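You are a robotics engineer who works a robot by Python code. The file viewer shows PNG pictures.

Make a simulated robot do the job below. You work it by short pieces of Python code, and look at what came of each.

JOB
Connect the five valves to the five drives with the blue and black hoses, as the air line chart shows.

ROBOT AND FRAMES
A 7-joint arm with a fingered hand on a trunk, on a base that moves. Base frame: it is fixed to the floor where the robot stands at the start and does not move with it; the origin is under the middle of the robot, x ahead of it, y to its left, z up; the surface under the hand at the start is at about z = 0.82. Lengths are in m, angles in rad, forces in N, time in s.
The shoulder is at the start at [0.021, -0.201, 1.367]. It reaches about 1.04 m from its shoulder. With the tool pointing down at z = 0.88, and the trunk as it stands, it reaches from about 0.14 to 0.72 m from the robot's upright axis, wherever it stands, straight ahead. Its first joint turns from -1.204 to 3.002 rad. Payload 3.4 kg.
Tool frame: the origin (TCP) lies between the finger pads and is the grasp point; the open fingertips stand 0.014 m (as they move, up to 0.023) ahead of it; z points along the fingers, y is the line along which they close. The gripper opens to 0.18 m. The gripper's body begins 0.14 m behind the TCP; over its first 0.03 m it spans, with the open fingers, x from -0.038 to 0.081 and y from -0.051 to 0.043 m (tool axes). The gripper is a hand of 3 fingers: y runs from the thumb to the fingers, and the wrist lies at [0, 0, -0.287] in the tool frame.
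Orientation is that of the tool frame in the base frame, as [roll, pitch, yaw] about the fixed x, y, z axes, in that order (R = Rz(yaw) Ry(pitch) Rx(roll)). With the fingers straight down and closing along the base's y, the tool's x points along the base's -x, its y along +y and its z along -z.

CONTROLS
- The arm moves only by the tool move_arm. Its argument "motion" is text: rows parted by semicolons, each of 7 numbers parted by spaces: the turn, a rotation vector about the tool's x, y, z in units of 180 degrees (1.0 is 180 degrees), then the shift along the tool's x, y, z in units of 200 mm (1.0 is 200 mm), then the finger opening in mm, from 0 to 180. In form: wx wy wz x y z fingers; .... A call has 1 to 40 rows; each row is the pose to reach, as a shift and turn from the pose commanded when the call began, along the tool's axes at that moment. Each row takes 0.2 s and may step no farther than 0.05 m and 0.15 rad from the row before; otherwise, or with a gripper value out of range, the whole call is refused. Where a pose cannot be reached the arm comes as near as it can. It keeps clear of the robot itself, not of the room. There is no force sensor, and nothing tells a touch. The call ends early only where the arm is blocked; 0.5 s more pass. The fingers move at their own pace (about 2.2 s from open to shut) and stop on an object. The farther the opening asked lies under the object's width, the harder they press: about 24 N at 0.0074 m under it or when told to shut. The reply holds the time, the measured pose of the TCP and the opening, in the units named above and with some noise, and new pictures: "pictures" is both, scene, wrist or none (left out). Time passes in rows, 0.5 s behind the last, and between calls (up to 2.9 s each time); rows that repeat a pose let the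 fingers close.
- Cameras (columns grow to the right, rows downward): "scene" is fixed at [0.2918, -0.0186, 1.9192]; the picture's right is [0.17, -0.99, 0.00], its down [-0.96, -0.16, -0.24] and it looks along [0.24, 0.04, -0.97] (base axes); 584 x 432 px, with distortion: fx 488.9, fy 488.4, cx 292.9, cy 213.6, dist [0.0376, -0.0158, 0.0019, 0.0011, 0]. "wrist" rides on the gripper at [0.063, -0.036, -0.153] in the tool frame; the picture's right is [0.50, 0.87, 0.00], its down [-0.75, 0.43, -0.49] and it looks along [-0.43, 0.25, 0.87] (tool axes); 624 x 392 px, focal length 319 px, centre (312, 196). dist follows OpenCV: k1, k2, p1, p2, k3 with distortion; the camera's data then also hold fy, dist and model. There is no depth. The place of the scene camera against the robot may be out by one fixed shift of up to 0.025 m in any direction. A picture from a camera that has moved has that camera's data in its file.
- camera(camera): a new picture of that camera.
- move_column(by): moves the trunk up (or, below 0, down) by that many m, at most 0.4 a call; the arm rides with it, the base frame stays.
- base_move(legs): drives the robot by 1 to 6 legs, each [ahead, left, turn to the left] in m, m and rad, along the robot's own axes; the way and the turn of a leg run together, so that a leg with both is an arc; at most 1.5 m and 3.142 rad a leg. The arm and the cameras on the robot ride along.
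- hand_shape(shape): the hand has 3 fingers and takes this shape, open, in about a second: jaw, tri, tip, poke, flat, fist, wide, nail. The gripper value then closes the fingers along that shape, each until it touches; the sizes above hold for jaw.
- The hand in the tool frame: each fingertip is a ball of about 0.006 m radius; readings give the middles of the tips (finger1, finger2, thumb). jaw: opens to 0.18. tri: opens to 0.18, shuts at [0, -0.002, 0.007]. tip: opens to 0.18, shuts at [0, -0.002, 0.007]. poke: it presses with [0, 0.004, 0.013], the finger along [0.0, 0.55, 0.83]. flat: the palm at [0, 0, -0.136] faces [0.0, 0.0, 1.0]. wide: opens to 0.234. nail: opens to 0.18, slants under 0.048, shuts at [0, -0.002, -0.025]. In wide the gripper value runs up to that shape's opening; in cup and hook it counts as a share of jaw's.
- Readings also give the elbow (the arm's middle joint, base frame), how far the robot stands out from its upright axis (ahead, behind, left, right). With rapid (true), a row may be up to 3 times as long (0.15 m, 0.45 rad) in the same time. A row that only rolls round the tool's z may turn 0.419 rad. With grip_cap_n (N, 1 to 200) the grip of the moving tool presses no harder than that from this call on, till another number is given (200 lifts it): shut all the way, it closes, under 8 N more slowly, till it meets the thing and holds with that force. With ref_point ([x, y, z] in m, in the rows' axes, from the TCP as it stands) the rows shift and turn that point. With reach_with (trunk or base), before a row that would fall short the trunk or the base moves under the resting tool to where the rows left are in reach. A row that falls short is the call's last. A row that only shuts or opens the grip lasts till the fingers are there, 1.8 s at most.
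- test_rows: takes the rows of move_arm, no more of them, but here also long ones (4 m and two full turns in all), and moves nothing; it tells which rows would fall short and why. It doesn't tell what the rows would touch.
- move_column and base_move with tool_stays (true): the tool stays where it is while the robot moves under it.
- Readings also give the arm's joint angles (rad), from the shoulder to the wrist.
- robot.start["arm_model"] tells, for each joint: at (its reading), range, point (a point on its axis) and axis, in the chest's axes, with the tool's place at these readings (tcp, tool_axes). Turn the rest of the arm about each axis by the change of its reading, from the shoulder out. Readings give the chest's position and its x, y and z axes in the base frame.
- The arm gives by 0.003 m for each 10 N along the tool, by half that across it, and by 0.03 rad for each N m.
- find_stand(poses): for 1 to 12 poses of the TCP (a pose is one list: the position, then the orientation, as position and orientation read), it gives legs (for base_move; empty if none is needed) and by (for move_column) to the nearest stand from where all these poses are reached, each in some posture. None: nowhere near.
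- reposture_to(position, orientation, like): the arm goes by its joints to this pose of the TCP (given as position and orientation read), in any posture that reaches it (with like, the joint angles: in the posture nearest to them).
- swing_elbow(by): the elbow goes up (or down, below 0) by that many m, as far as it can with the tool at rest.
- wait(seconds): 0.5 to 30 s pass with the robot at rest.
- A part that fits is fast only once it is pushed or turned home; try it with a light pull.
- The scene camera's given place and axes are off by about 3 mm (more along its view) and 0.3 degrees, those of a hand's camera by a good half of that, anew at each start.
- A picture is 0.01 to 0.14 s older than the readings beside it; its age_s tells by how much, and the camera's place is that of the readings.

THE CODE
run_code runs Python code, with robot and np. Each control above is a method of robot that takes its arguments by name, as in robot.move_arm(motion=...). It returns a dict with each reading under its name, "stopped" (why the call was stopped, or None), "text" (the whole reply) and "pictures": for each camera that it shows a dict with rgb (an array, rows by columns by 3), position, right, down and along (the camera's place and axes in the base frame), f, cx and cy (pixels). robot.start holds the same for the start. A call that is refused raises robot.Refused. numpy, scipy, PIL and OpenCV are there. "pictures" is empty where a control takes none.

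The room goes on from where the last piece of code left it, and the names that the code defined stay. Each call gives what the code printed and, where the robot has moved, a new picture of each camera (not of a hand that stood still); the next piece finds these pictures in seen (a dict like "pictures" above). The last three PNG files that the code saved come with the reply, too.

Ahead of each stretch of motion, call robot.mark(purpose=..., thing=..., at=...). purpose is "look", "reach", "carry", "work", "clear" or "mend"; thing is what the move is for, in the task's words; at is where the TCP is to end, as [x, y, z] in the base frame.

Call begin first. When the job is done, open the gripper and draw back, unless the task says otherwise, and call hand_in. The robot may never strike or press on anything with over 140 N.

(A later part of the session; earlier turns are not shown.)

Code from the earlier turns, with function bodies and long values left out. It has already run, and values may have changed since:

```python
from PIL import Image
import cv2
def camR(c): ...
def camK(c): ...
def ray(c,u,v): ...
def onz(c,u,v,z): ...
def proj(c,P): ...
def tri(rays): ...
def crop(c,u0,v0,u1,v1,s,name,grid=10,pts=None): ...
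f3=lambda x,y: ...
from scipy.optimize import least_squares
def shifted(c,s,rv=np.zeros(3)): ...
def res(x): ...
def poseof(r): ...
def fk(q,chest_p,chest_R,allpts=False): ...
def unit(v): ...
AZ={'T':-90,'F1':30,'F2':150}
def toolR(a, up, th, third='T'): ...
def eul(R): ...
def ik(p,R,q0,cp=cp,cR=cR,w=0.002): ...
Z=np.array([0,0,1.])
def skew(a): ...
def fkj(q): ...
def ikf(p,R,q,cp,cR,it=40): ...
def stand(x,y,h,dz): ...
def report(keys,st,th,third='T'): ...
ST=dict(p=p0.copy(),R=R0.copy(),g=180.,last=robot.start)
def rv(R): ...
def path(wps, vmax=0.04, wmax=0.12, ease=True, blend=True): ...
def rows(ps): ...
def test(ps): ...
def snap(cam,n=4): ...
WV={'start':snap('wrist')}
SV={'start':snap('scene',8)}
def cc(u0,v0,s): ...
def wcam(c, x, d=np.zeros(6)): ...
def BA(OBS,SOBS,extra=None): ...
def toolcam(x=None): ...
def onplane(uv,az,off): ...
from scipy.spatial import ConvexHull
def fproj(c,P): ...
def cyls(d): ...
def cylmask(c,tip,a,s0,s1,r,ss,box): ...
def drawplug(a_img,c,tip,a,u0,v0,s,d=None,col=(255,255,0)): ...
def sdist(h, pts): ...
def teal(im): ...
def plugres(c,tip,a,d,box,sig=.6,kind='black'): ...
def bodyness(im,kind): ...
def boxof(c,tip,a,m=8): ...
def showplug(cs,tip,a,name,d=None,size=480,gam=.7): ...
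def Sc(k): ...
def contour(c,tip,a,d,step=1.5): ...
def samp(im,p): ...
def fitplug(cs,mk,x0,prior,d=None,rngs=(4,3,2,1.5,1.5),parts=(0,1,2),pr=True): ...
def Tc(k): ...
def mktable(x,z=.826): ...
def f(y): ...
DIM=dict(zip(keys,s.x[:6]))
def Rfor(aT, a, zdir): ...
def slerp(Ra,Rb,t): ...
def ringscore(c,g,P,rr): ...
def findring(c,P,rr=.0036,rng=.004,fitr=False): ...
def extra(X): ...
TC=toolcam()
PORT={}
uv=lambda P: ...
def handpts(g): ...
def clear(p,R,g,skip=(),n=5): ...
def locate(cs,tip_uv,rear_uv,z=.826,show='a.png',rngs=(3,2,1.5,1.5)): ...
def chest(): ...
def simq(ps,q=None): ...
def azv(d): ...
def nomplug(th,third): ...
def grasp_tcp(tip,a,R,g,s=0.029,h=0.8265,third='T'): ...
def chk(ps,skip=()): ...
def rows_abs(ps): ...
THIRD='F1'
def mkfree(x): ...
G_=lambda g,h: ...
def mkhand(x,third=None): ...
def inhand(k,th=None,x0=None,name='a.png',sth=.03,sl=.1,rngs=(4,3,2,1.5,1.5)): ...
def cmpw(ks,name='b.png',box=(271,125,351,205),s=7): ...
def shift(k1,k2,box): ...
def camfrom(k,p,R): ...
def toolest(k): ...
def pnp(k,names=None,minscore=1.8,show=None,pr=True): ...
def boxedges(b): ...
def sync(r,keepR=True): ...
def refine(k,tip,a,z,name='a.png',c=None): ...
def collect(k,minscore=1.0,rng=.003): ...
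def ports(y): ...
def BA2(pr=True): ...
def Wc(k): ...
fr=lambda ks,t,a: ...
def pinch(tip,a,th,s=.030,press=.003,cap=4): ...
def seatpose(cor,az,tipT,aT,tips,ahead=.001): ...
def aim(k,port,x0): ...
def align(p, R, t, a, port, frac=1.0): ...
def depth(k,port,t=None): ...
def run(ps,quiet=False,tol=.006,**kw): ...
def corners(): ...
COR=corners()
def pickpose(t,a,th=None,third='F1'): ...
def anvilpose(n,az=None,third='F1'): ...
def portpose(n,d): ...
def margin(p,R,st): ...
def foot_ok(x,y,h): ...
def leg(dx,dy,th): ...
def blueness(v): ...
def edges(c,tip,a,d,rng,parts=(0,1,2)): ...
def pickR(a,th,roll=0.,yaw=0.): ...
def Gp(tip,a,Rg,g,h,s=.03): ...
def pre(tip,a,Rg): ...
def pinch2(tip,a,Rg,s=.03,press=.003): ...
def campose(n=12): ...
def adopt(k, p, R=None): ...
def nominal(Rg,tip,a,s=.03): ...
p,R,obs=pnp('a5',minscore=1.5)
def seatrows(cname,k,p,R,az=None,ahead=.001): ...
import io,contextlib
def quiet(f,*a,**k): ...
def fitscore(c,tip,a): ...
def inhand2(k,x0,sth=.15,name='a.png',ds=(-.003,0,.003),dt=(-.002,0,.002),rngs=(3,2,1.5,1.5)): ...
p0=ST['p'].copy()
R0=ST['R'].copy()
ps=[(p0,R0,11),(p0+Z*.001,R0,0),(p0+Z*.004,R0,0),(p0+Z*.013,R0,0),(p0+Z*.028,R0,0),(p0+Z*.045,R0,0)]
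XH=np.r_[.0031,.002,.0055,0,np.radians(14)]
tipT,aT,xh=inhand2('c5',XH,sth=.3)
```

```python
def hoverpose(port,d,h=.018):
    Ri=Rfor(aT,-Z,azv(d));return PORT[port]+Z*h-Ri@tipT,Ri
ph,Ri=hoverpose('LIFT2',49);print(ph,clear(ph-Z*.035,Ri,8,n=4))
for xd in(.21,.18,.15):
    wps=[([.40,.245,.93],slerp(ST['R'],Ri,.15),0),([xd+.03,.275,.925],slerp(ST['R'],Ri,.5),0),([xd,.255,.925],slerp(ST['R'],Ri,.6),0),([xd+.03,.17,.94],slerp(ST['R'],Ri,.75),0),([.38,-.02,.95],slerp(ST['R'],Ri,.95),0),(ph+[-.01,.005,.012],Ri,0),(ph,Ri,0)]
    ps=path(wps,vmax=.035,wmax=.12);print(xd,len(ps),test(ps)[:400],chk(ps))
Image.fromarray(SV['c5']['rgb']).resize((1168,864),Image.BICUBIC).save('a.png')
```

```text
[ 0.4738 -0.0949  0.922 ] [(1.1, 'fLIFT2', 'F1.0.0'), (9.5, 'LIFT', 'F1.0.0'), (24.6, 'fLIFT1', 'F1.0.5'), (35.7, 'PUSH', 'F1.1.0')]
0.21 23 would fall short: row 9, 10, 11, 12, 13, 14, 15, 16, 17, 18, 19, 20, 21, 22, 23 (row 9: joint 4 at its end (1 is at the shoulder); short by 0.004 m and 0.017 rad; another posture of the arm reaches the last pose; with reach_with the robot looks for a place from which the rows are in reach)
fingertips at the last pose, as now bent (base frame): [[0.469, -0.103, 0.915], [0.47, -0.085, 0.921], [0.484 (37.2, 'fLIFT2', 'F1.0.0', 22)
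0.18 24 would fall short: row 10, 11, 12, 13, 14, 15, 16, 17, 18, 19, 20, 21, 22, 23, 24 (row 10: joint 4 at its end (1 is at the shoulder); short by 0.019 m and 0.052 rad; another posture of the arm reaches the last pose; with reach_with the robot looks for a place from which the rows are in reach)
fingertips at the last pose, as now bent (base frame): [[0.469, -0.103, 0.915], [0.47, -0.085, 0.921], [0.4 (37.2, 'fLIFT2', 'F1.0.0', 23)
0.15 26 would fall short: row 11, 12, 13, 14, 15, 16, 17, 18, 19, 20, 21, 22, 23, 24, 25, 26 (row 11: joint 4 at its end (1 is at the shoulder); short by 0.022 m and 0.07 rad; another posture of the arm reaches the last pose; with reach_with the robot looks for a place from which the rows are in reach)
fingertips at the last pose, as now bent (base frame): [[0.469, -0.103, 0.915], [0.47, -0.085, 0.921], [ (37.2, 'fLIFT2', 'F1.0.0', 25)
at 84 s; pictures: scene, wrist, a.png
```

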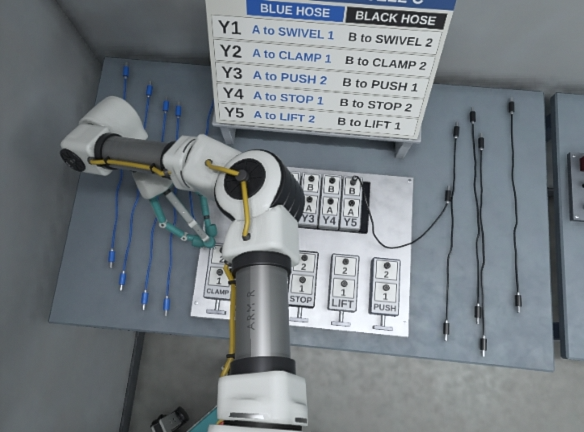

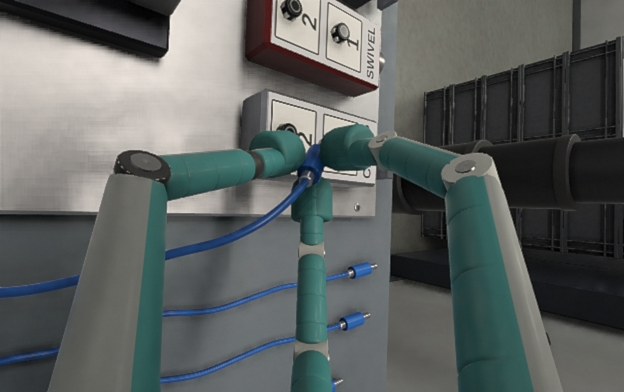

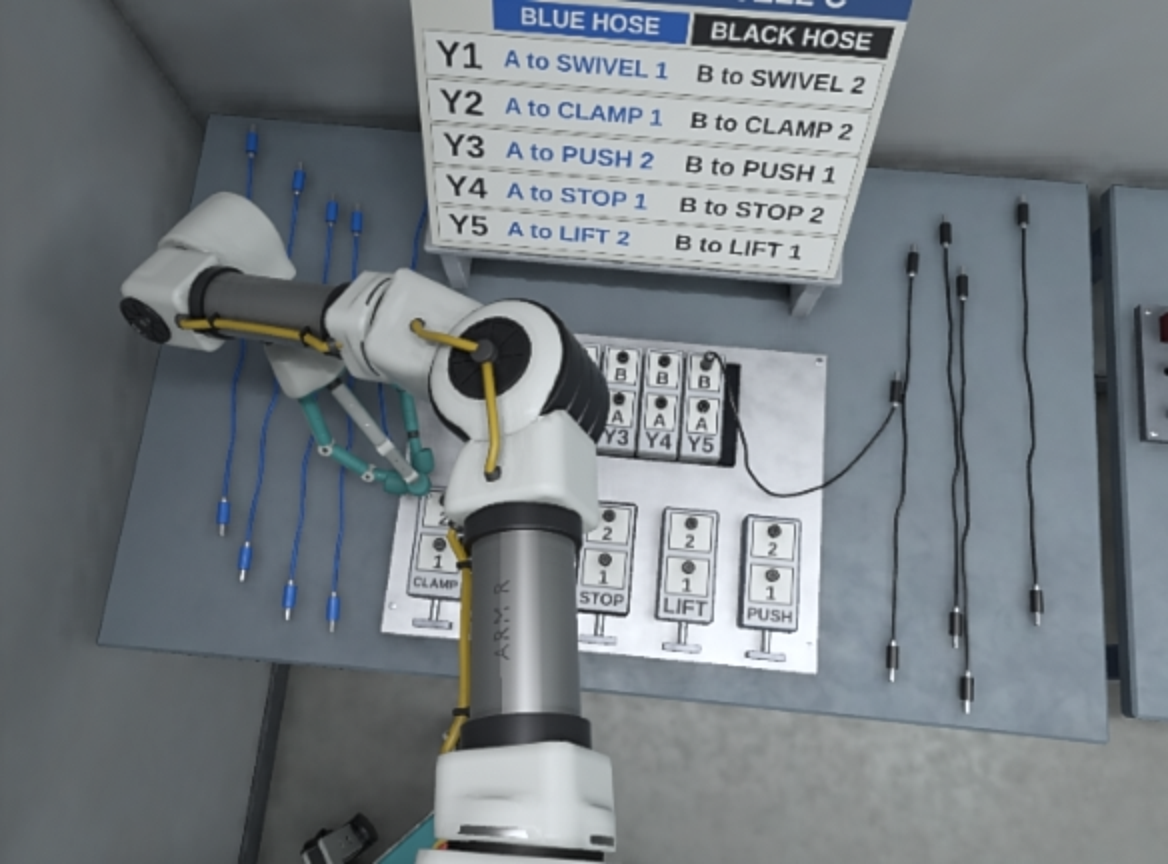

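```python
xd=.175;R0=ST['R'];F=lambda f:slerp(R0,Ri,f)
wps=[([.41,.245,.925],F(0),0),([xd+.04,.272,.915],F(0),0),([xd,.262,.915],F(0),0),([xd+.05,.185,.93],F(.05),0),([.40,.02,.945],F(.3),0),([.47,-.075,.935],F(.8),0),(ph,Ri,0)]
ps=path(wps,vmax=.035,wmax=.11);s=test(ps);print(len(ps),s[:300],chk(ps),min(q[0][0] for q in ps))
if s.startswith('every'):
    r=run(ps);WV['h5']=snap('wrist');SV['h5']=snap('scene')
    t,a,x,p,R=aim('h5','LIFT2',xh)
    Image.fromarray(SV['h5']['rgb']).resize((1168,864),Image.BICUBIC).save('b.png')
```

```text
28 every row is in reach
fingertips at the last pose, as now bent (base frame): [[0.469, -0.103, 0.915], [0.47, -0.085, 0.921], [0.484, -0.095, 0.92]] (31.6, 'wall', 'body', 8) 0.184031309164311
t 91.1 pos [ 0.4739 -0.0945  0.9249] err mm [0.1 0.4 2.9] rot [-3.1  3.  -1.5] w 0.0156 q [ 1.47  2.3  -2.09  2.41  1.07 -0.85 -1.91] 
tips [[9.5, 4.6, 6.2], [-8.4, 4.1, 5.0], [-0.5, -9.6, 5.5]] chest z 1.3502
edges [[0, 47, 23]] rms 0.61
centre [1.  0.3 5.9] tip [ 7.2  3.8 32. ] a [0.2298 0.1296 0.9646] theta 15.3 ball dist [9.1, 9.8, 9.8] s [24.2, 29.6, 29.0] pinch above axis -5.8
{'Y3B': (1.5, [-0.6, -0.5]), 'Y4A': (3.0, [-0.5, -0.4]), 'Y4B': (2.3, [-0.6, -0.3]), 'Y5A': (4.5, [-0.5, -0.1]), 'STOP1': (2.0, [0.7, -0.2]), 'PUSH1': (4.2, [0.4, 0.1])} 
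corr [-0.2 -0.2  0.8 -0.1 -0.4 -0.7] res px [ 0.   0.  -0.1 -0.  -0.  -0.  -0.1 -0.1  0.5  0.   0.   0.2] vs cmd [-0.7 -0.5  2.3] [-3.6  2.2 -2.8]
tip-port mm [-0.2 -0.8 20.9] axis [ 0.0258  0.0035 -0.9997]
at 91 s; pictures: scene, wrist, a.png, b.png
```

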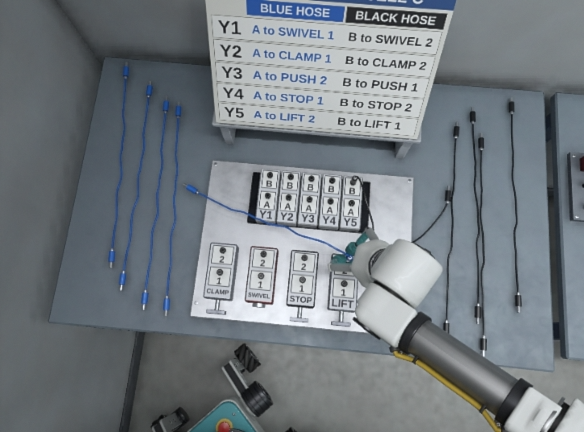

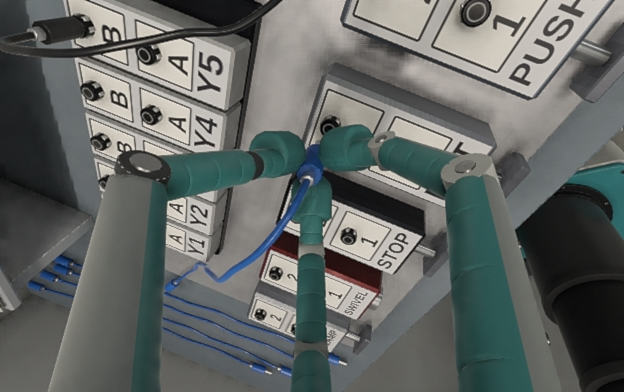

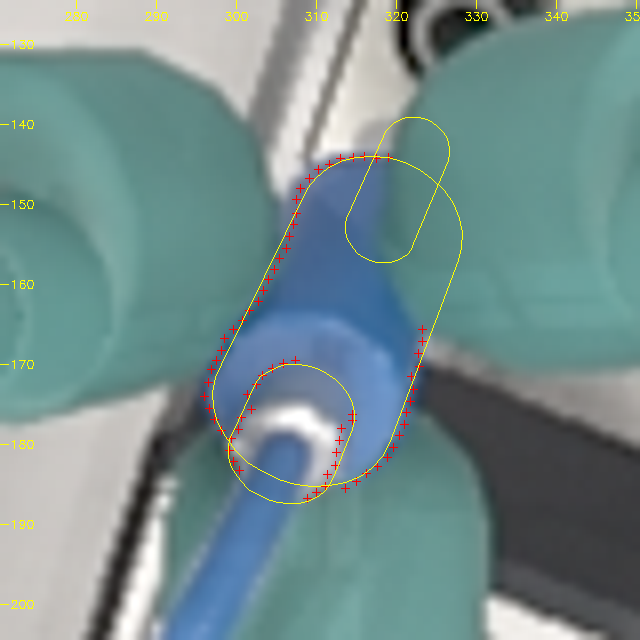

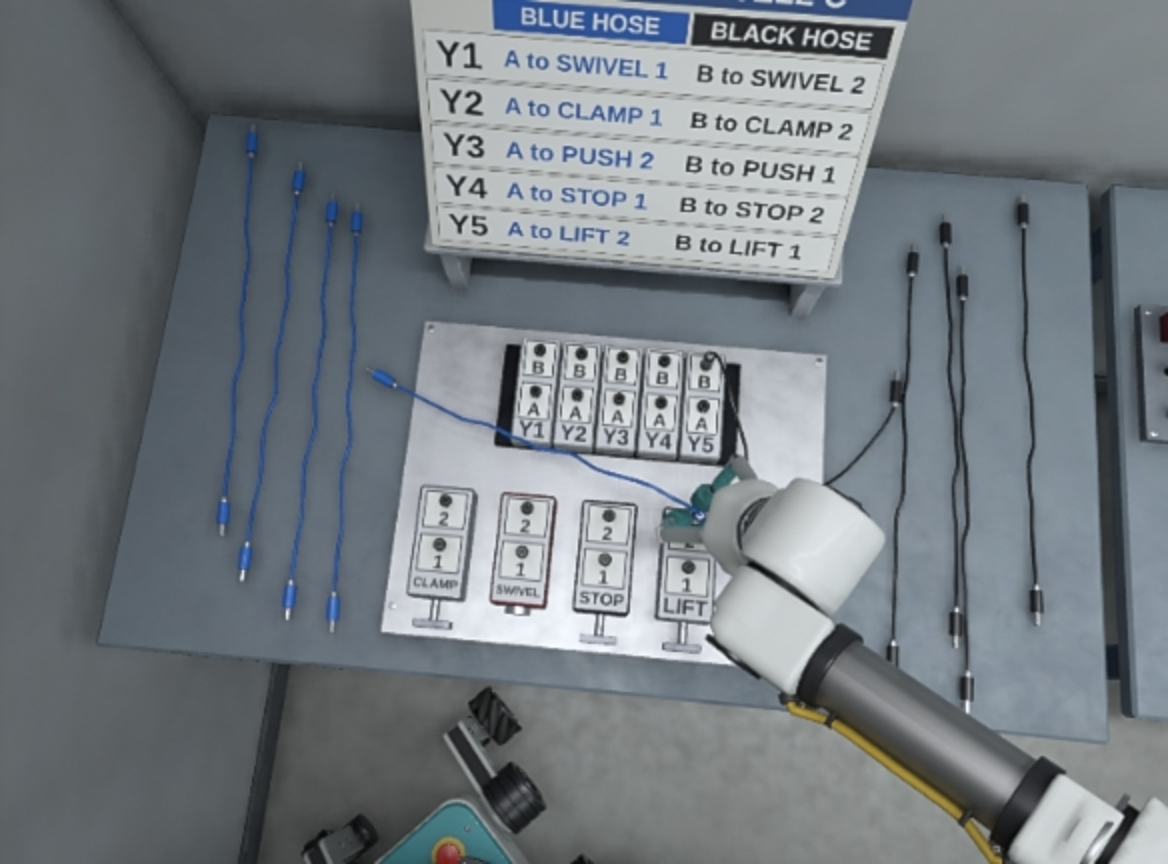

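```python
t=(t+tipT)/2;a=unit(a+aT);tip_in=t.copy()
b,Rr=align(p,R,t,a,'LIFT2',.8);print(np.round((b-ST['p'])*1e3,1))
ps=[(b+Z*.009,slerp(ST['R'],Rr,.7),0),(b+Z*.003,Rr,0),(b-Z*.001,Rr,0),(b-Z*.006,Rr,0)]
robot.mark(purpose='work',thing='push the blue plug into LIFT 2',at=(b-Z*.016).tolist())
r=run(ps);WV['i5']=snap('wrist');depth('i5','LIFT2');cmpw(['h5','i5'],box=(281,110,361,190))
```

```text
[  0.8   0.7 -20.6]
t 92.4 pos [ 0.4731 -0.0949  0.8999] err mm [-1.5 -0.7  4.5] rot [-1.5 -1.8 -1.3] w 0.016 q [ 1.48  2.27 -2.14  2.38  1.03 -0.82 -1.88] 
tips [[9.5, 4.6, 6.2], [-8.4, 4.1, 5.0], [-0.5, -11.0, 5.1]] chest z 1.3453
i5 tip-port [-0.6  0.4 -3.4] give [-1.5 -0.1  4.9] rings 7
at 92 s; pictures: scene, wrist, b.png
```

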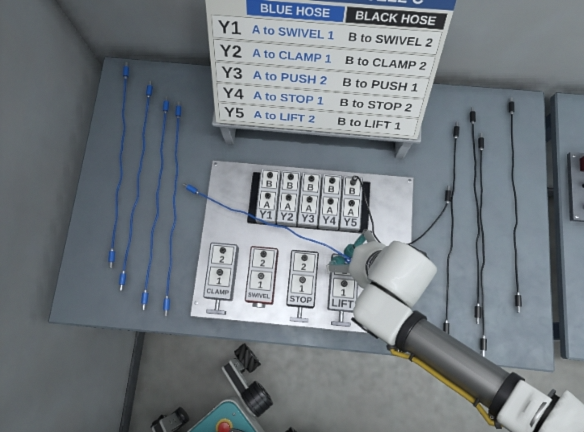

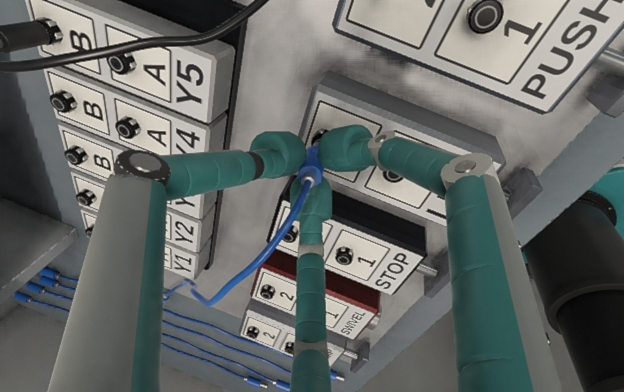

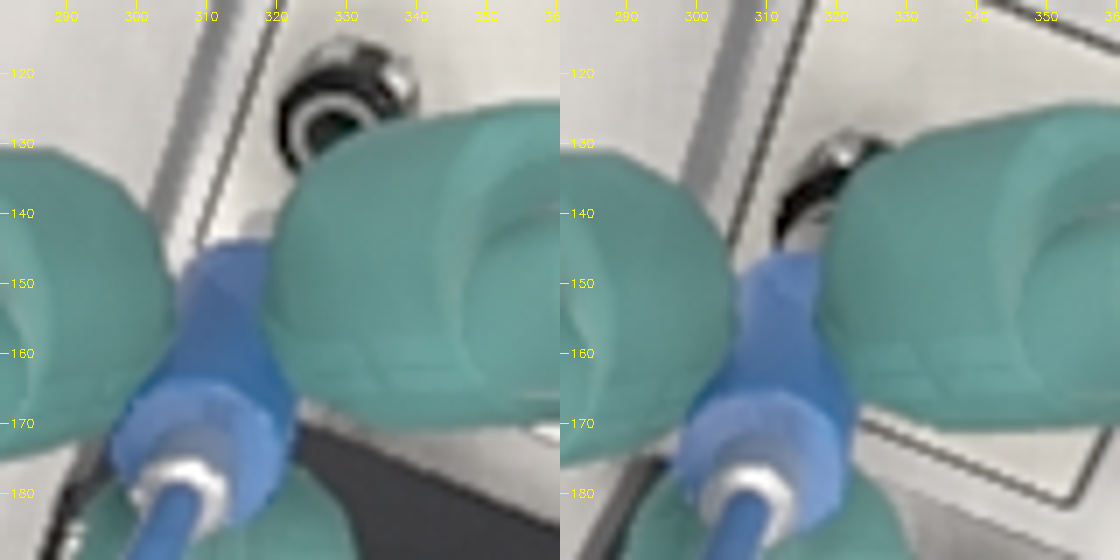

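```python
t2,a2,x2=inhand2('i5',x,sth=.3,ds=(-.002,0),dt=(-.001,.001));p2,R2,obs=pnp('i5',minscore=1.5)
print('tip-port',np.round((p2+R2@t2-PORT['LIFT2'])*1e3,1),'axis',R2@a2)
def bigview(k,port,t,a,p,R,name='b.png',box=(296,118,346,168),s=12):
    c=camfrom(k,p,R);im=crop(np.clip((WV[k]['f32']/255)**.7*275,0,255).astype(np.uint8),*box,s,None)
    for rr,col in((.0027,(255,0,0)),(.00383,(0,255,0))):
        q=fproj(c,PORT[port]+np.array([azv(d)*rr for d in range(0,360,10)]));cv2.polylines(im,[np.round((q-box[:2]+.5)*s).astype(np.int32)],True,col,1)
    drawplug(im,TC,t,a,box[0],box[1],s)
    if name: Image.fromarray(im).save(name)
    return im
Image.fromarray(np.hstack([bigview('h5','LIFT2',t,a,p,R,None),bigview('i5','LIFT2',t2,a2,p2,R2,None)])).save('b.png')
```

```text
score 38.2 edges [[0, 47, 22]] rms 0.61
centre [ 1.8 -0.1  2.1] tip [ 6.5  2.9 28.5] a [0.174  0.1122 0.9783] theta 11.9 ball dist [8.0, 11.3, 11.4] s [21.1, 25.5, 25.7] pinch above axis -7.5
{'Y3B': (1.7, [-1.8, -2.1]), 'Y4A': (2.8, [-1.4, -1.8]), 'Y4B': (2.4, [-1.9, -1.9]), 'Y5A': (4.3, [-1.6, -1.2]), 'STOP1': (2.0, [1.2, -1.8]), 'LIFT1': (2.3, [1.1, -1.1]), 'PUSH1': (4.3, [0.9, -0.1])} 
corr [-0.4 -0.1  2.  -0.5 -0.3 -0.7] res px [ 0.1 -0.2 -0.2 -0.1  0.1  0.1 -0.4 -0.1  0.6 -0.1  0.2  0.2 -0.1  0.2] vs cmd [-1.5 -0.1  4.9] [-1.7 -1.3 -3. ]
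tip-port [0.1 0.2 0.5] axis [ 0.046   0.0593 -0.9972]
at 92 s; pictures: a.png, b.png
```

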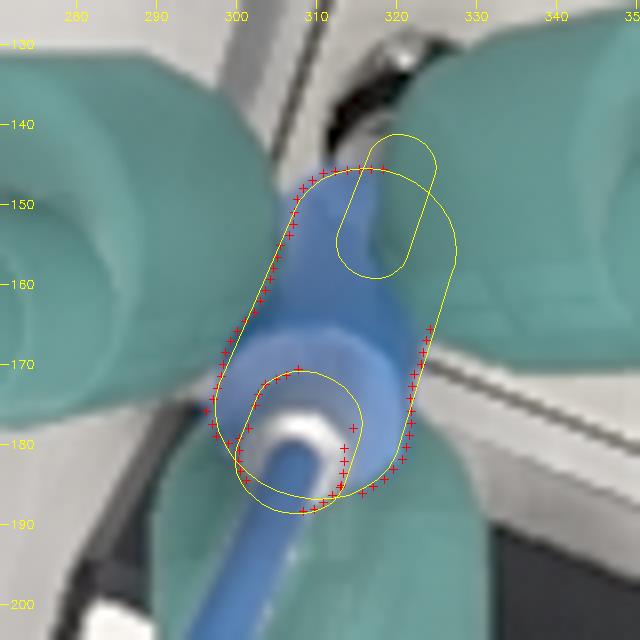

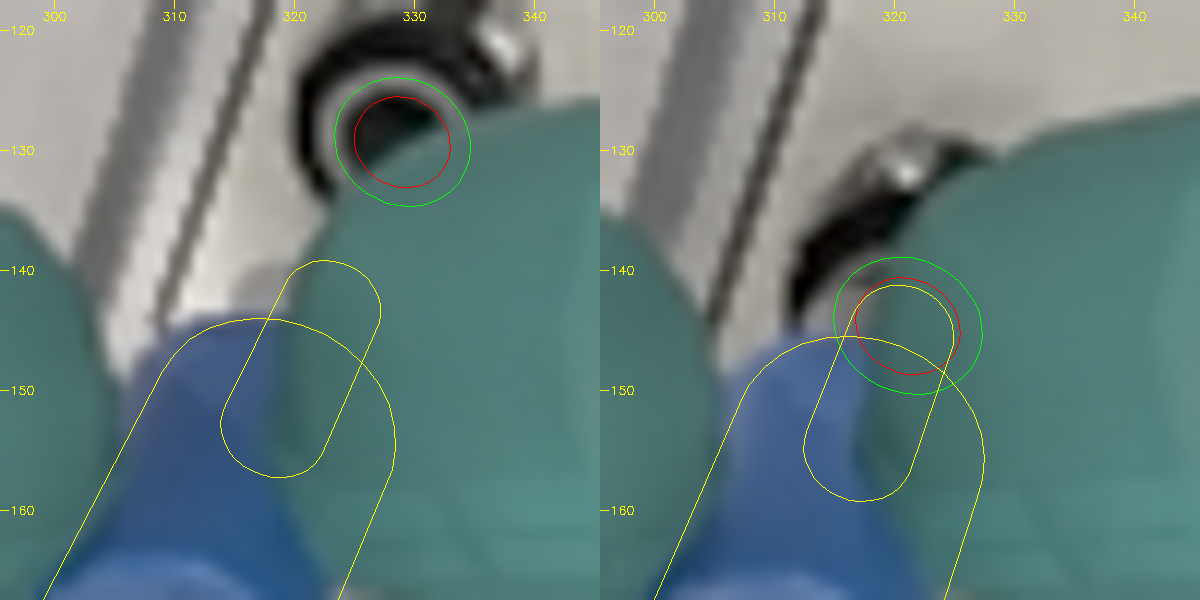

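```python
COL='black'
tA,aA,xA=inhand2('h5',x,sth=.3,name=None);tB,aB,xB=inhand2('i5',x2,sth=.3,name=None);tC,aC,xC=inhand2('c5',xh,sth=.3,name=None)
COL='blue'
Image.fromarray(np.hstack([bigview('h5','LIFT2',tA,aA,p,R,None,box=(290,125,340,195),s=10),bigview('i5','LIFT2',tB,aB,p2,R2,None,box=(290,125,340,195),s=10),bigview('c5','LIFT2',tC,aC,p2,R2,None,box=(290,125,340,195),s=10)])).save('a.png')
cmpw(['h5','i5','h3'],box=(300,128,332,160),s=16)
```

```text
score 47.5 edges [[5, 43, 23]] rms 0.47
centre [0.7 0.1 6.6] tip [ 6.3  2.6 32.9] a [0.2076 0.0923 0.9739] theta 13.1 ball dist [9.7, 9.6, 9.6] s [25.1, 30.1, 29.2] pinch above axis -5.4
score 40.7 edges [[0, 42, 21]] rms 0.56
centre [ 1.5 -0.2  3.1] tip [ 6.2  2.3 29.6] a [0.175  0.0921 0.9802] theta 11.4 ball dist [8.6, 10.9, 11.1] s [22.1, 26.5, 26.4] pinch above axis -7.0
score 60.6 edges [[0, 43, 30]] rms 0.37
centre [0.9 0.2 6.6] tip [ 7.8  4.1 32.4] a [0.2544 0.1414 0.9567] theta 16.9 ball dist [9.3, 9.6, 9.6] s [24.6, 30.2, 29.8] pinch above axis -5.3
at 92 s; pictures: a.png, b.png
```

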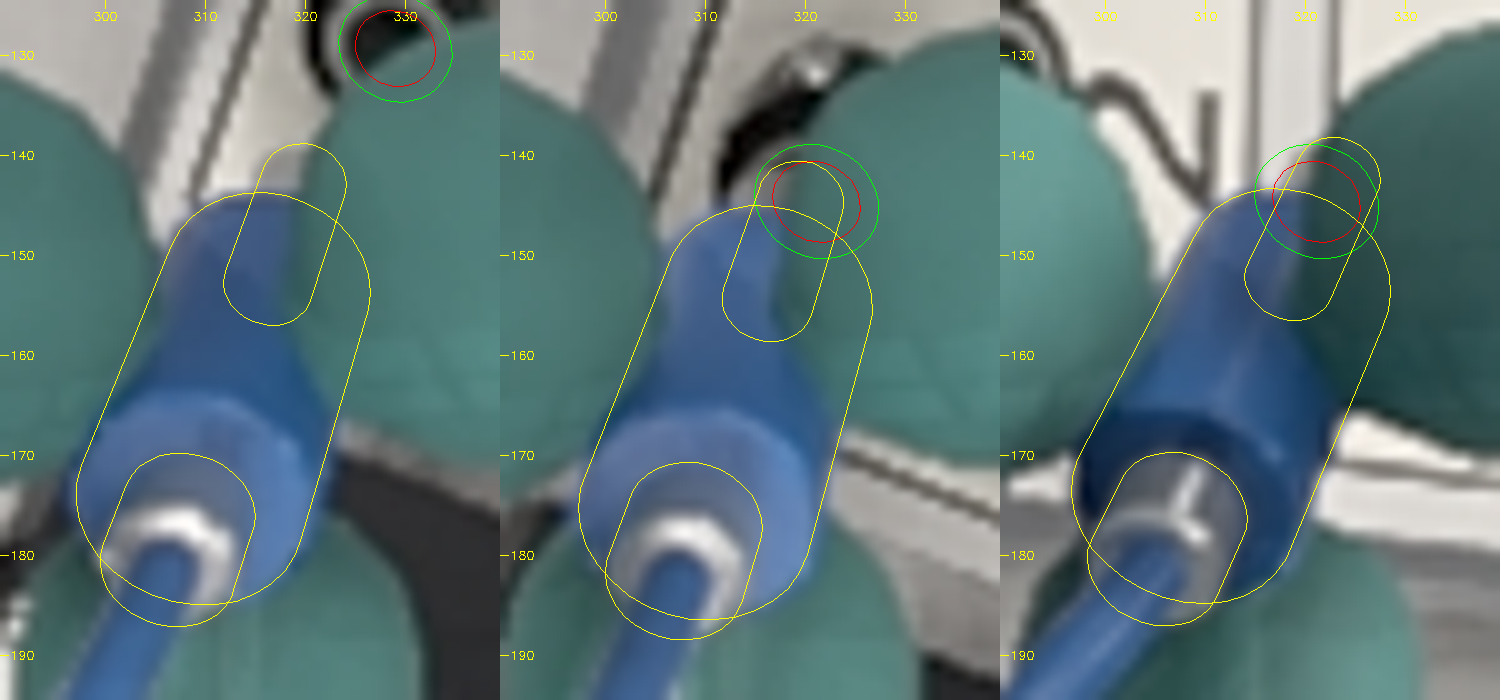

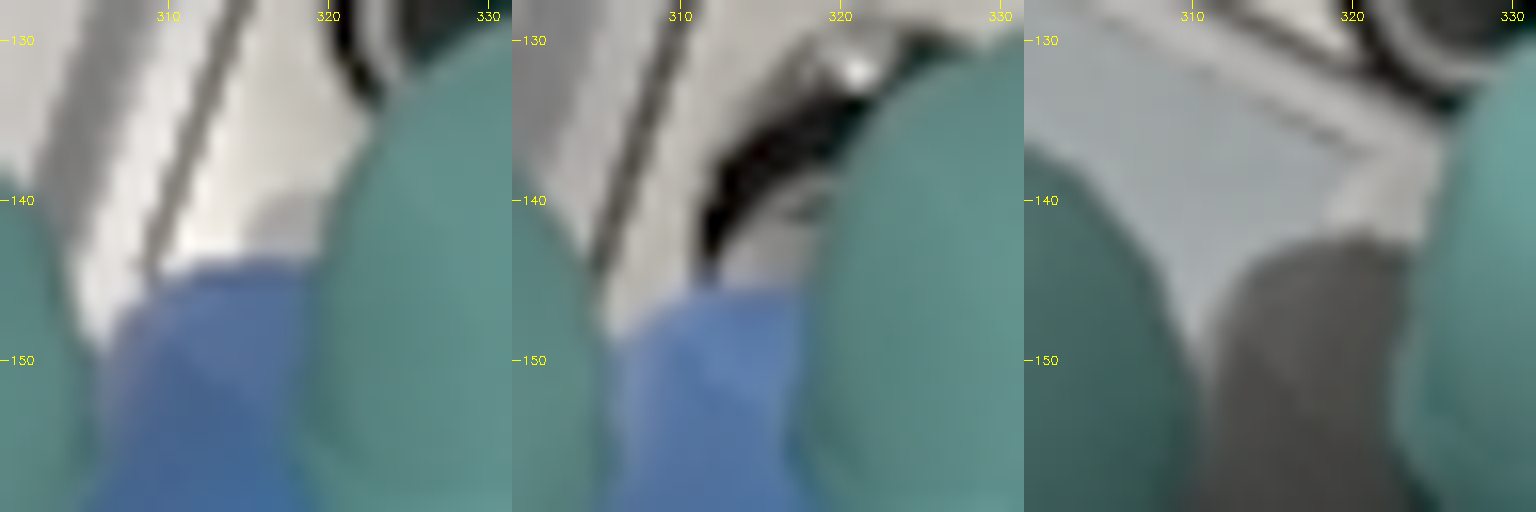

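```python
c=camfrom('i5',p2,R2);Pm=onz(c,318.5,145.4,PORT['LIFT2'][2]);Pf=p2+R2@tB;print(np.round((Pm-PORT['LIFT2'])*1e3,1),np.round((Pf-PORT['LIFT2'])*1e3,1),R2@aB)
t=R2.T@((Pm+Pf)/2-p2);t[2]=tB[2];a=aB;tip_in=t.copy()
p_free=p2-np.array([-.0004,0,.0026])
b,Rr=align(p_free,R2,t,a,'LIFT2',.6);print(np.round((b-ST['p'])*1e3,1),np.round(rv(Rr@ST['R'].T)*1e3,1))
ps=[(ST['p']+Z*.004,ST['R'],0),(b+Z*.002,Rr,0),(b-Z*.001,Rr,0),(b-Z*.0045,Rr,0)]
robot.mark(purpose='mend',thing='centre the blue pin in LIFT 2',at=(b-Z*.005).tolist())
r=run(ps);WV['i5b']=snap('wrist');p3,R3=depth('i5b','LIFT2');cmpw(['i5','i5b'],box=(296,122,336,162),s=14)
```

```text
[1.2 1.2 0. ] [ 0.9  0.6 -0.3] [ 0.0659  0.0555 -0.9963]
[-0.3  0.1  2.9] [-33.3  39.5  -0. ]
t 93.8 pos [ 0.4735 -0.0941  0.8996] err mm [-0.8  0.   5.8] rot [-0.4 -0.9 -3.1] w 0.0168 q [ 1.46  2.22 -2.11  2.37  1.08 -0.86 -1.87] 
tips [[9.6, 3.3, 5.8], [-8.4, 4.1, 5.0], [-0.5, -11.0, 5.1]] chest z 1.3454
i5b tip-port [-0.2 -0.  -1.5] give [-1.2 -0.2  5.2] rings 7
at 94 s; pictures: scene, wrist, b.png
```

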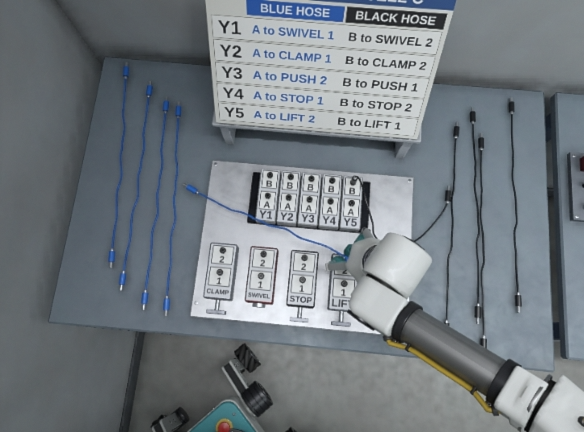

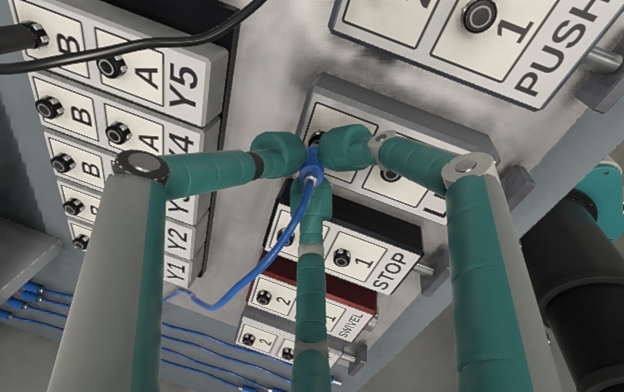

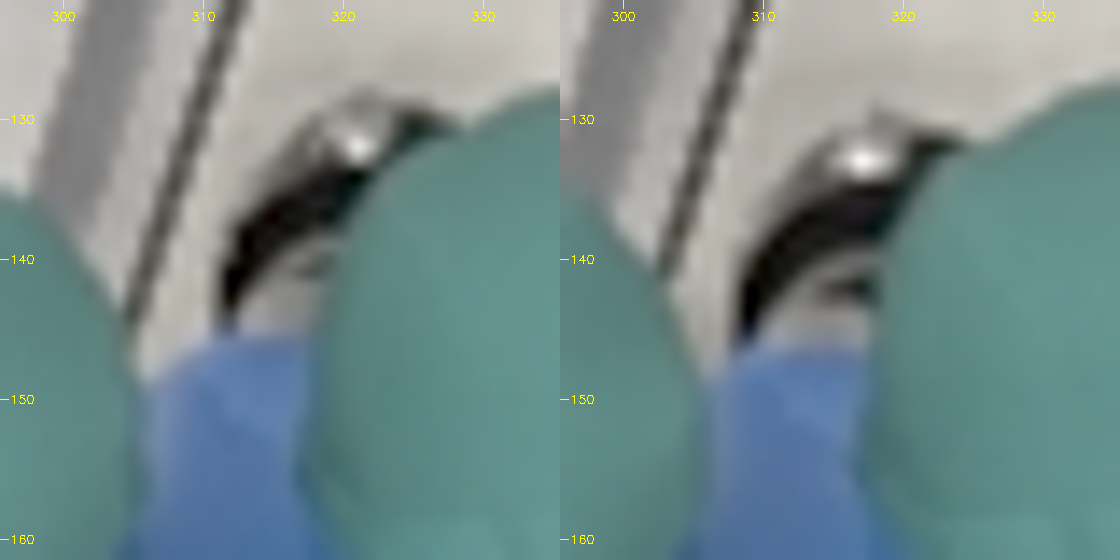

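```python
WV['i5b']=snap('wrist',10);p3,R3,obs=pnp('i5b',minscore=1.5)
COL='black';tD,aD,xD=inhand2('i5b',xB,sth=.3,name=None);COL='blue'
def zoom(k,p,R,port,box=(306,132,330,156),s=26,ov=True,t=None,a=None):
    im=crop(np.clip((WV[k]['f32']/255)**.8*330,0,255).astype(np.uint8),*box,s,None,grid=4)
    if ov:
        c=camfrom(k,p,R)
        for rr,col in((.0027,(255,0,0)),(.0042,(0,255,0)),(.006,(0,255,255))):
            q=fproj(c,PORT[port]+np.array([azv(d)*rr for d in range(0,360,10)]));cv2.polylines(im,[np.round((q-box[:2]+.5)*s).astype(np.int32)],True,col,1)
        if t is not None: drawplug(im,TC,t,a,box[0],box[1],s)
    return im
Image.fromarray(np.hstack([zoom('i5b',p3,R3,'LIFT2',ov=False),zoom('i5b',p3,R3,'LIFT2',t=tD,a=aD)])).save('a.png')
print('tip-port',np.round((p3+R3@tD-PORT['LIFT2'])*1e3,1),R3@aD)
c=camfrom('i5b',p3,R3);u0=fproj(c,PORT['LIFT2'])[0];print(u0,[np.round((onz(c,*(u0+d),PORT['LIFT2'][2])-PORT['LIFT2'])*1e3,2) for d in([1,0],[0,1])],c['position']-PORT['LIFT2'])
cmpw(['h3','i3','i3b','i3c'],box=(304,128,336,160),s=12)
```

```text
{'Y3B': (2.0, [-1.7, -2.1]), 'Y4A': (3.6, [-1.3, -1.6]), 'Y4B': (2.7, [-1.8, -1.6]), 'Y5A': (5.2, [-1.5, -1.0]), 'STOP1': (2.1, [1.1, -1.6]), 'LIFT1': (2.4, [1.0, -0.8]), 'PUSH1': (4.1, [0.8, -0.1])} 
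corr [-0.3 -0.1  1.8 -0.2 -0.6 -0.6] res px [ 0.1 -0.  -0.2 -0.1  0.   0.  -0.4 -0.2  0.5 -0.1  0.4  0.  -0.1  0.3] vs cmd [-1.2 -0.2  5.2] [-0.6 -1.2 -3.7]
score 38.3 edges [[0, 41, 27]] rms 0.69
centre [2.3 0.2 3.4] tip [ 7.8  1.6 29.8] a [0.2029 0.0525 0.9778] theta 11.7 ball dist [7.3, 11.5, 11.7] s [23.0, 27.4, 26.5] pinch above axis -7.8
tip-port [ 0.1 -2.  -2.1] [ 0.0612 -0.0102 -0.9981]
[318.2468 146.0531] [array([-0.55, -0.28,  0.  ]), array([-0.25,  0.62,  0.  ])] [ 0.0037 -0.0949  0.1688]
at 94 s; pictures: a.png, b.png
```

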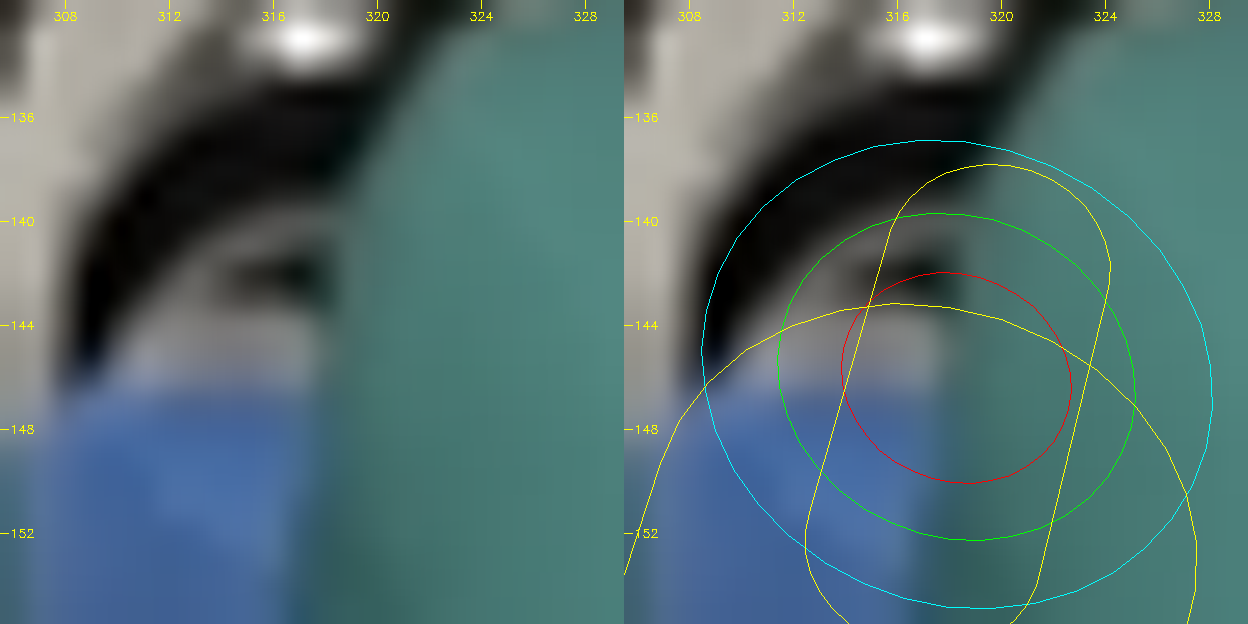

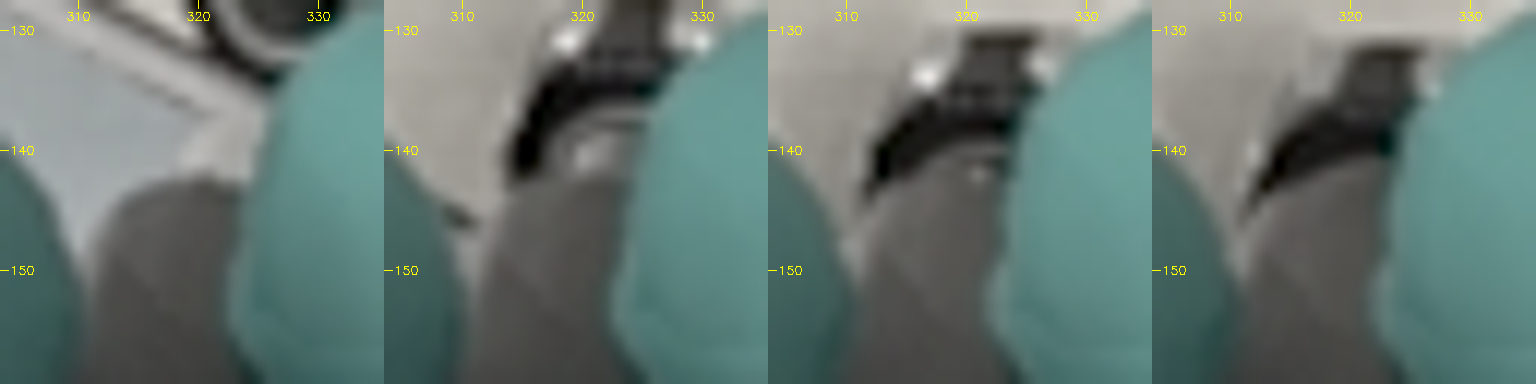

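```python
b_=ST['p'].copy();Rr=ST['R'].copy()
r=run([(b_+Z*.006,Rr,0),(b_+Z*.012+np.array([-.0005,-.001,0]),Rr,0)]);WV['h5b']=snap('wrist',8)
p,R,obs=pnp('h5b',minscore=1.5)
COL='black';t,a,x=inhand2('h5b',xB,sth=.3,name='b.png');COL='blue'
print('tip-port',np.round((p+R@t-PORT['LIFT2'])*1e3,1),R@a)
Image.fromarray(np.hstack([zoom('h5b',p,R,'LIFT2',box=(306,128,330,152),ov=False),zoom('h5b',p,R,'LIFT2',box=(306,128,330,152),t=t,a=a)])).save('a.png')
```

```text
t 94.8 pos [ 0.4722 -0.095   0.906 ] err mm [-1.6  0.1  0.2] rot [-1.8  3.3 -5.3] w 0.0157 q [ 1.44  2.24 -2.06  2.39  1.11 -0.89 -1.88] 
tips [[10.1, 4.1, 6.6], [-8.4, 4.1, 5.0], [-0.4, -11.0, 5.6]] chest z 1.342
{'Y3B': (1.9, [-1.1, -2.0]), 'Y4A': (3.3, [-1.0, -1.5]), 'Y4B': (2.6, [-1.3, -1.8]), 'Y5A': (5.1, [-1.1, -1.2]), 'STOP1': (2.1, [0.8, -1.2]), 'PUSH1': (4.0, [0.4, -0.3])} 
corr [-0.1  0.3  1.3 -0.2 -0.7  0.6] res px [ 0.1  0.  -0.2 -0.1  0.   0.2 -0.3 -0.1  0.5 -0.1  0.   0.1] vs cmd [-1.2  0.2  2. ] [-2.   2.4 -4. ]
score 41.5 edges [[3, 45, 25]] rms 0.6
centre [ 2.  -0.2  4.9] tip [ 7.4  0.8 31.4] a [0.2027 0.0344 0.9786] theta 11.1 ball dist [8.7, 11.0, 11.1] s [23.6, 28.9, 27.2] pinch above axis -7.1
tip-port [ 0.7 -2.1  5.3] [ 0.0755 -0.014  -0.997 ]
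at 95 s; pictures: scene, wrist, b.png, a.png
```

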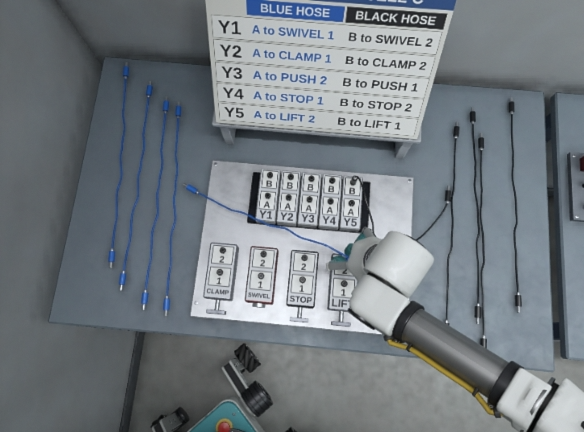

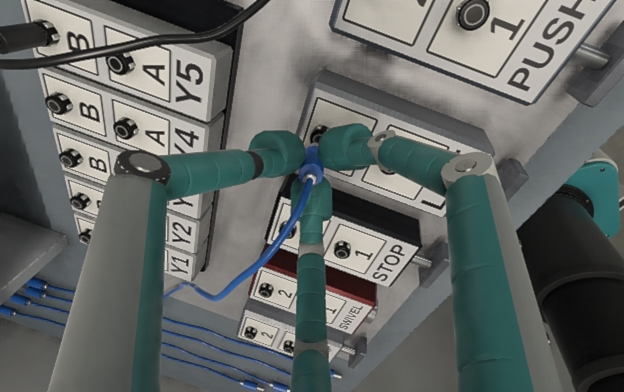

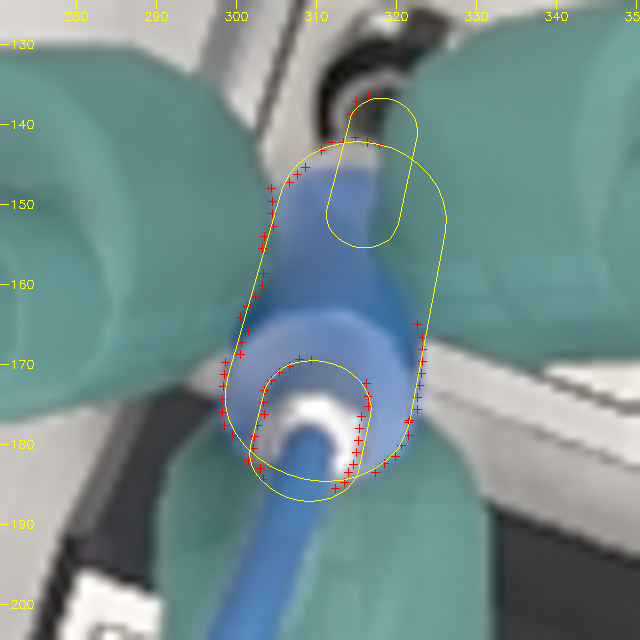

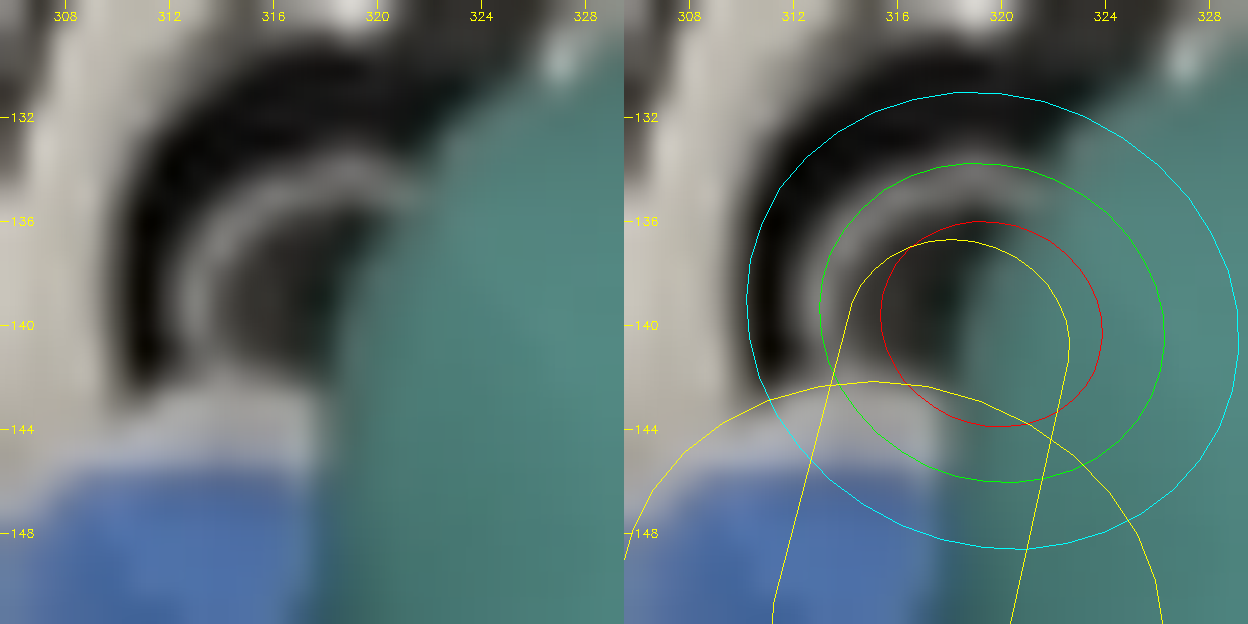

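```python
def ringpts(tip,a,s,r,n=72):
    e1=unit(np.cross(a,[0,1,.01]));e2=np.cross(a,e1);t=np.arange(n)*2*np.pi/n
    return tip-a*s+r*(np.outer(np.cos(t),e1)+np.outer(np.sin(t),e2))
def hullof(c,P):
    q=fproj(c,P);return q[ConvexHull(q).vertices]
def resamp(h,step):
    hh=np.r_[h,h[:1]];L=np.r_[0,np.cumsum(np.linalg.norm(np.diff(hh,axis=0),axis=1))];t=np.arange(0,L[-1],step)
    p=np.c_[np.interp(t,L,hh[:,0]),np.interp(t,L,hh[:,1])];j=np.clip(np.searchsorted(L,t,'right')-1,0,len(h)-1);e=hh[j+1]-hh[j];e/=np.linalg.norm(e,axis=1)[:,None]+1e-9
    return p,np.c_[e[:,1],-e[:,0]]
def shapes(c,tip,a):
    cy=cyls(DIM);H=[hullof(c,np.r_[ringpts(tip,a,s0,r),ringpts(tip,a,s1,r)]) for s0,s1,r in cy]
    return H+[hullof(c,ringpts(tip,a,cy[1][1],cy[1][2]))]
def edges3(c,tip,a,rng):
    im=c['f32'];H=shapes(c,tip,a);ts=np.arange(-rng,rng+.01,.125);out=[];f=lambda x:np.sqrt(np.maximum(samp(im,x),0)+8)
    for i,h in enumerate(H):
        p,n=resamp(h,.6 if i==0 else 1.2)
        if i==0: m=sdist(H[1],p)>1.2
        elif i==1: m=sdist(H[2],p)>1.5
        elif i==2: m=np.ones(len(p),bool)
        else: m=(sdist(H[1],p)<-1.5)&(sdist(H[2],p)>1.5)
        p,n=p[m],n[m]
        if not len(p): out.append(np.zeros((0,2)));continue
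        P=p[:,None]+ts[None,:,None]*n[:,None];D=f(P+.5*n[:,None])-f(P-.5*n[:,None]);g=np.abs(D@np.array([.3,.59,.11]))*1.732
        j=g.argmax(1);k=np.arange(len(p));q=P[k,j]
        ok=(g[k,j]>(.35 if i in(0,3) else .7))&(j>0)&(j<len(ts)-1)&~teal(samp(im,q-1.2*n))
        if i in(0,3): ok&=~teal(samp(im,q+1.2*n))
        if i==1: ok&=~(teal(samp(im,q+1.8*n))&(q[:,1]<168))
        out.append(q[ok])
    return out
def inhand3(k,x0,name='a.png',rngs=(2,1.5,1.25,1),pr=True,extra=None,tips=None):
    c=Tc(k);tp=WV[k]['tips'] if tips is None else tips;x=np.array(x0,float)
    def prior(x):
        tip,a=mkhand(x);ds=np.array([np.linalg.norm(np.cross(t-tip,a)) for t in tp]);r=(ds-ds.mean())/.0006*2
        return r if extra is None else np.r_[r,extra(tip,a)]
    for rng in rngs:
        E=edges3(c,*mkhand(x),rng)
        def f(x):
            H=shapes(c,*mkhand(x));return np.concatenate([prior(x)]+[sdist(h,q)/w for h,q,w in zip(H,E,(.4,.6,1.2,.6)) if len(q)])
        s=least_squares(f,x,loss='soft_l1',x_scale=[.001,.001,.001,.03,.03]);x=s.x
    tip,a=mkhand(x);H=shapes(c,tip,a)
    if pr: print(k,'n',[len(q) for q in E],'res',[round(float(np.mean(sdist(h,q))),2) for h,q in zip(H,E) if len(q)],'rms',np.round(np.sqrt(np.mean(s.fun**2)),2),'tip',np.round(tip*1e3,1),'a',np.round(a,3),'th',np.degrees(x[4]).round(1),'ball',[float(round(np.linalg.norm(np.cross(t-tip,a))*1e3,1)) for t in tp],'s',[float(round((tip-t)@a*1e3,1)) for t in tp])
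    box=(291,130,335,194);sc=11;im=crop(np.clip((WV[k]['f32']/255)**.7*285,0,255).astype(np.uint8),*box,sc,None)
    for h in H: cv2.polylines(im,[np.round((h-box[:2]+.5)*sc).astype(np.int32)],True,(255,255,0),1)
    for q in np.vstack(E): cv2.circle(im,tuple(np.round((q-box[:2]+.5)*sc).astype(int).tolist()),2,(255,0,0),-1)
    if name: Image.fromarray(im).save(name)
    return tip,a,x,im
ims=[];COL='blue'
for k,x0 in(('h5',xA),('i5',xB),('i5b',xB),('h5b',xB)):
    _,_,x1=quiet(inhand2,k,x0,sth=.3,name=None,ds=(-.002,.001),dt=(-.001,.001));t,a,x,im=inhand3(k,x1,name=None);ims.append(im)
    p,R,_=pnp(k,minscore=1.5,pr=False);print('   tip-port',np.round((p+R@t-PORT['LIFT2'])*1e3,1),np.round(R@a,3))
Image.fromarray(np.hstack(ims)).save('a.png')
```

```text
h5 n [13, 33, 12, 19] res [0.02, 0.16, -0.02, 0.04] rms 0.53 tip [ 5.3  2.4 34.1] a [0.159 0.081 0.984] th 10.3 ball [9.6, 9.8, 9.7] s [26.6, 30.6, 30.0]
   tip-port [ 1.8  1.3 19.6] [ 0.085  0.068 -0.994]
i5 n [16, 28, 23, 4] res [0.04, 0.16, -0.35, 0.09] rms 0.9 tip [ 7.3  0.5 28. ] a [0.267 0.026 0.963] th 14.2 ball [9.2, 10.0, 11.0] s [20.3, 26.3, 24.5]
   tip-port [ 2.3 -1.1  1.2] [ 0.116 -0.047 -0.992]
i5b n [15, 27, 24, 7] res [0.12, -0.02, -0.16, 0.17] rms 1.03 tip [ 5.9 -0.2 28.7] a [ 0.203 -0.022  0.979] th 9.5 ball [8.8, 9.9, 11.5] s [21.7, 26.2, 24.1]
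   tip-port [ 2.  -0.6 -0.4] [ 0.134 -0.021 -0.991]
h5b n [3, 31, 21, 7] res [-0.15, 0.07, -0.32, -0.09] rms 0.93 tip [ 6.6  1.1 29.5] a [0.219 0.032 0.975] th 11.9 ball [9.2, 10.0, 11.4] s [21.4, 27.0, 25.2]
   tip-port [ 0.2 -1.6  7.2] [ 0.075 -0.031 -0.997]
at 95 s; pictures: a.png
```

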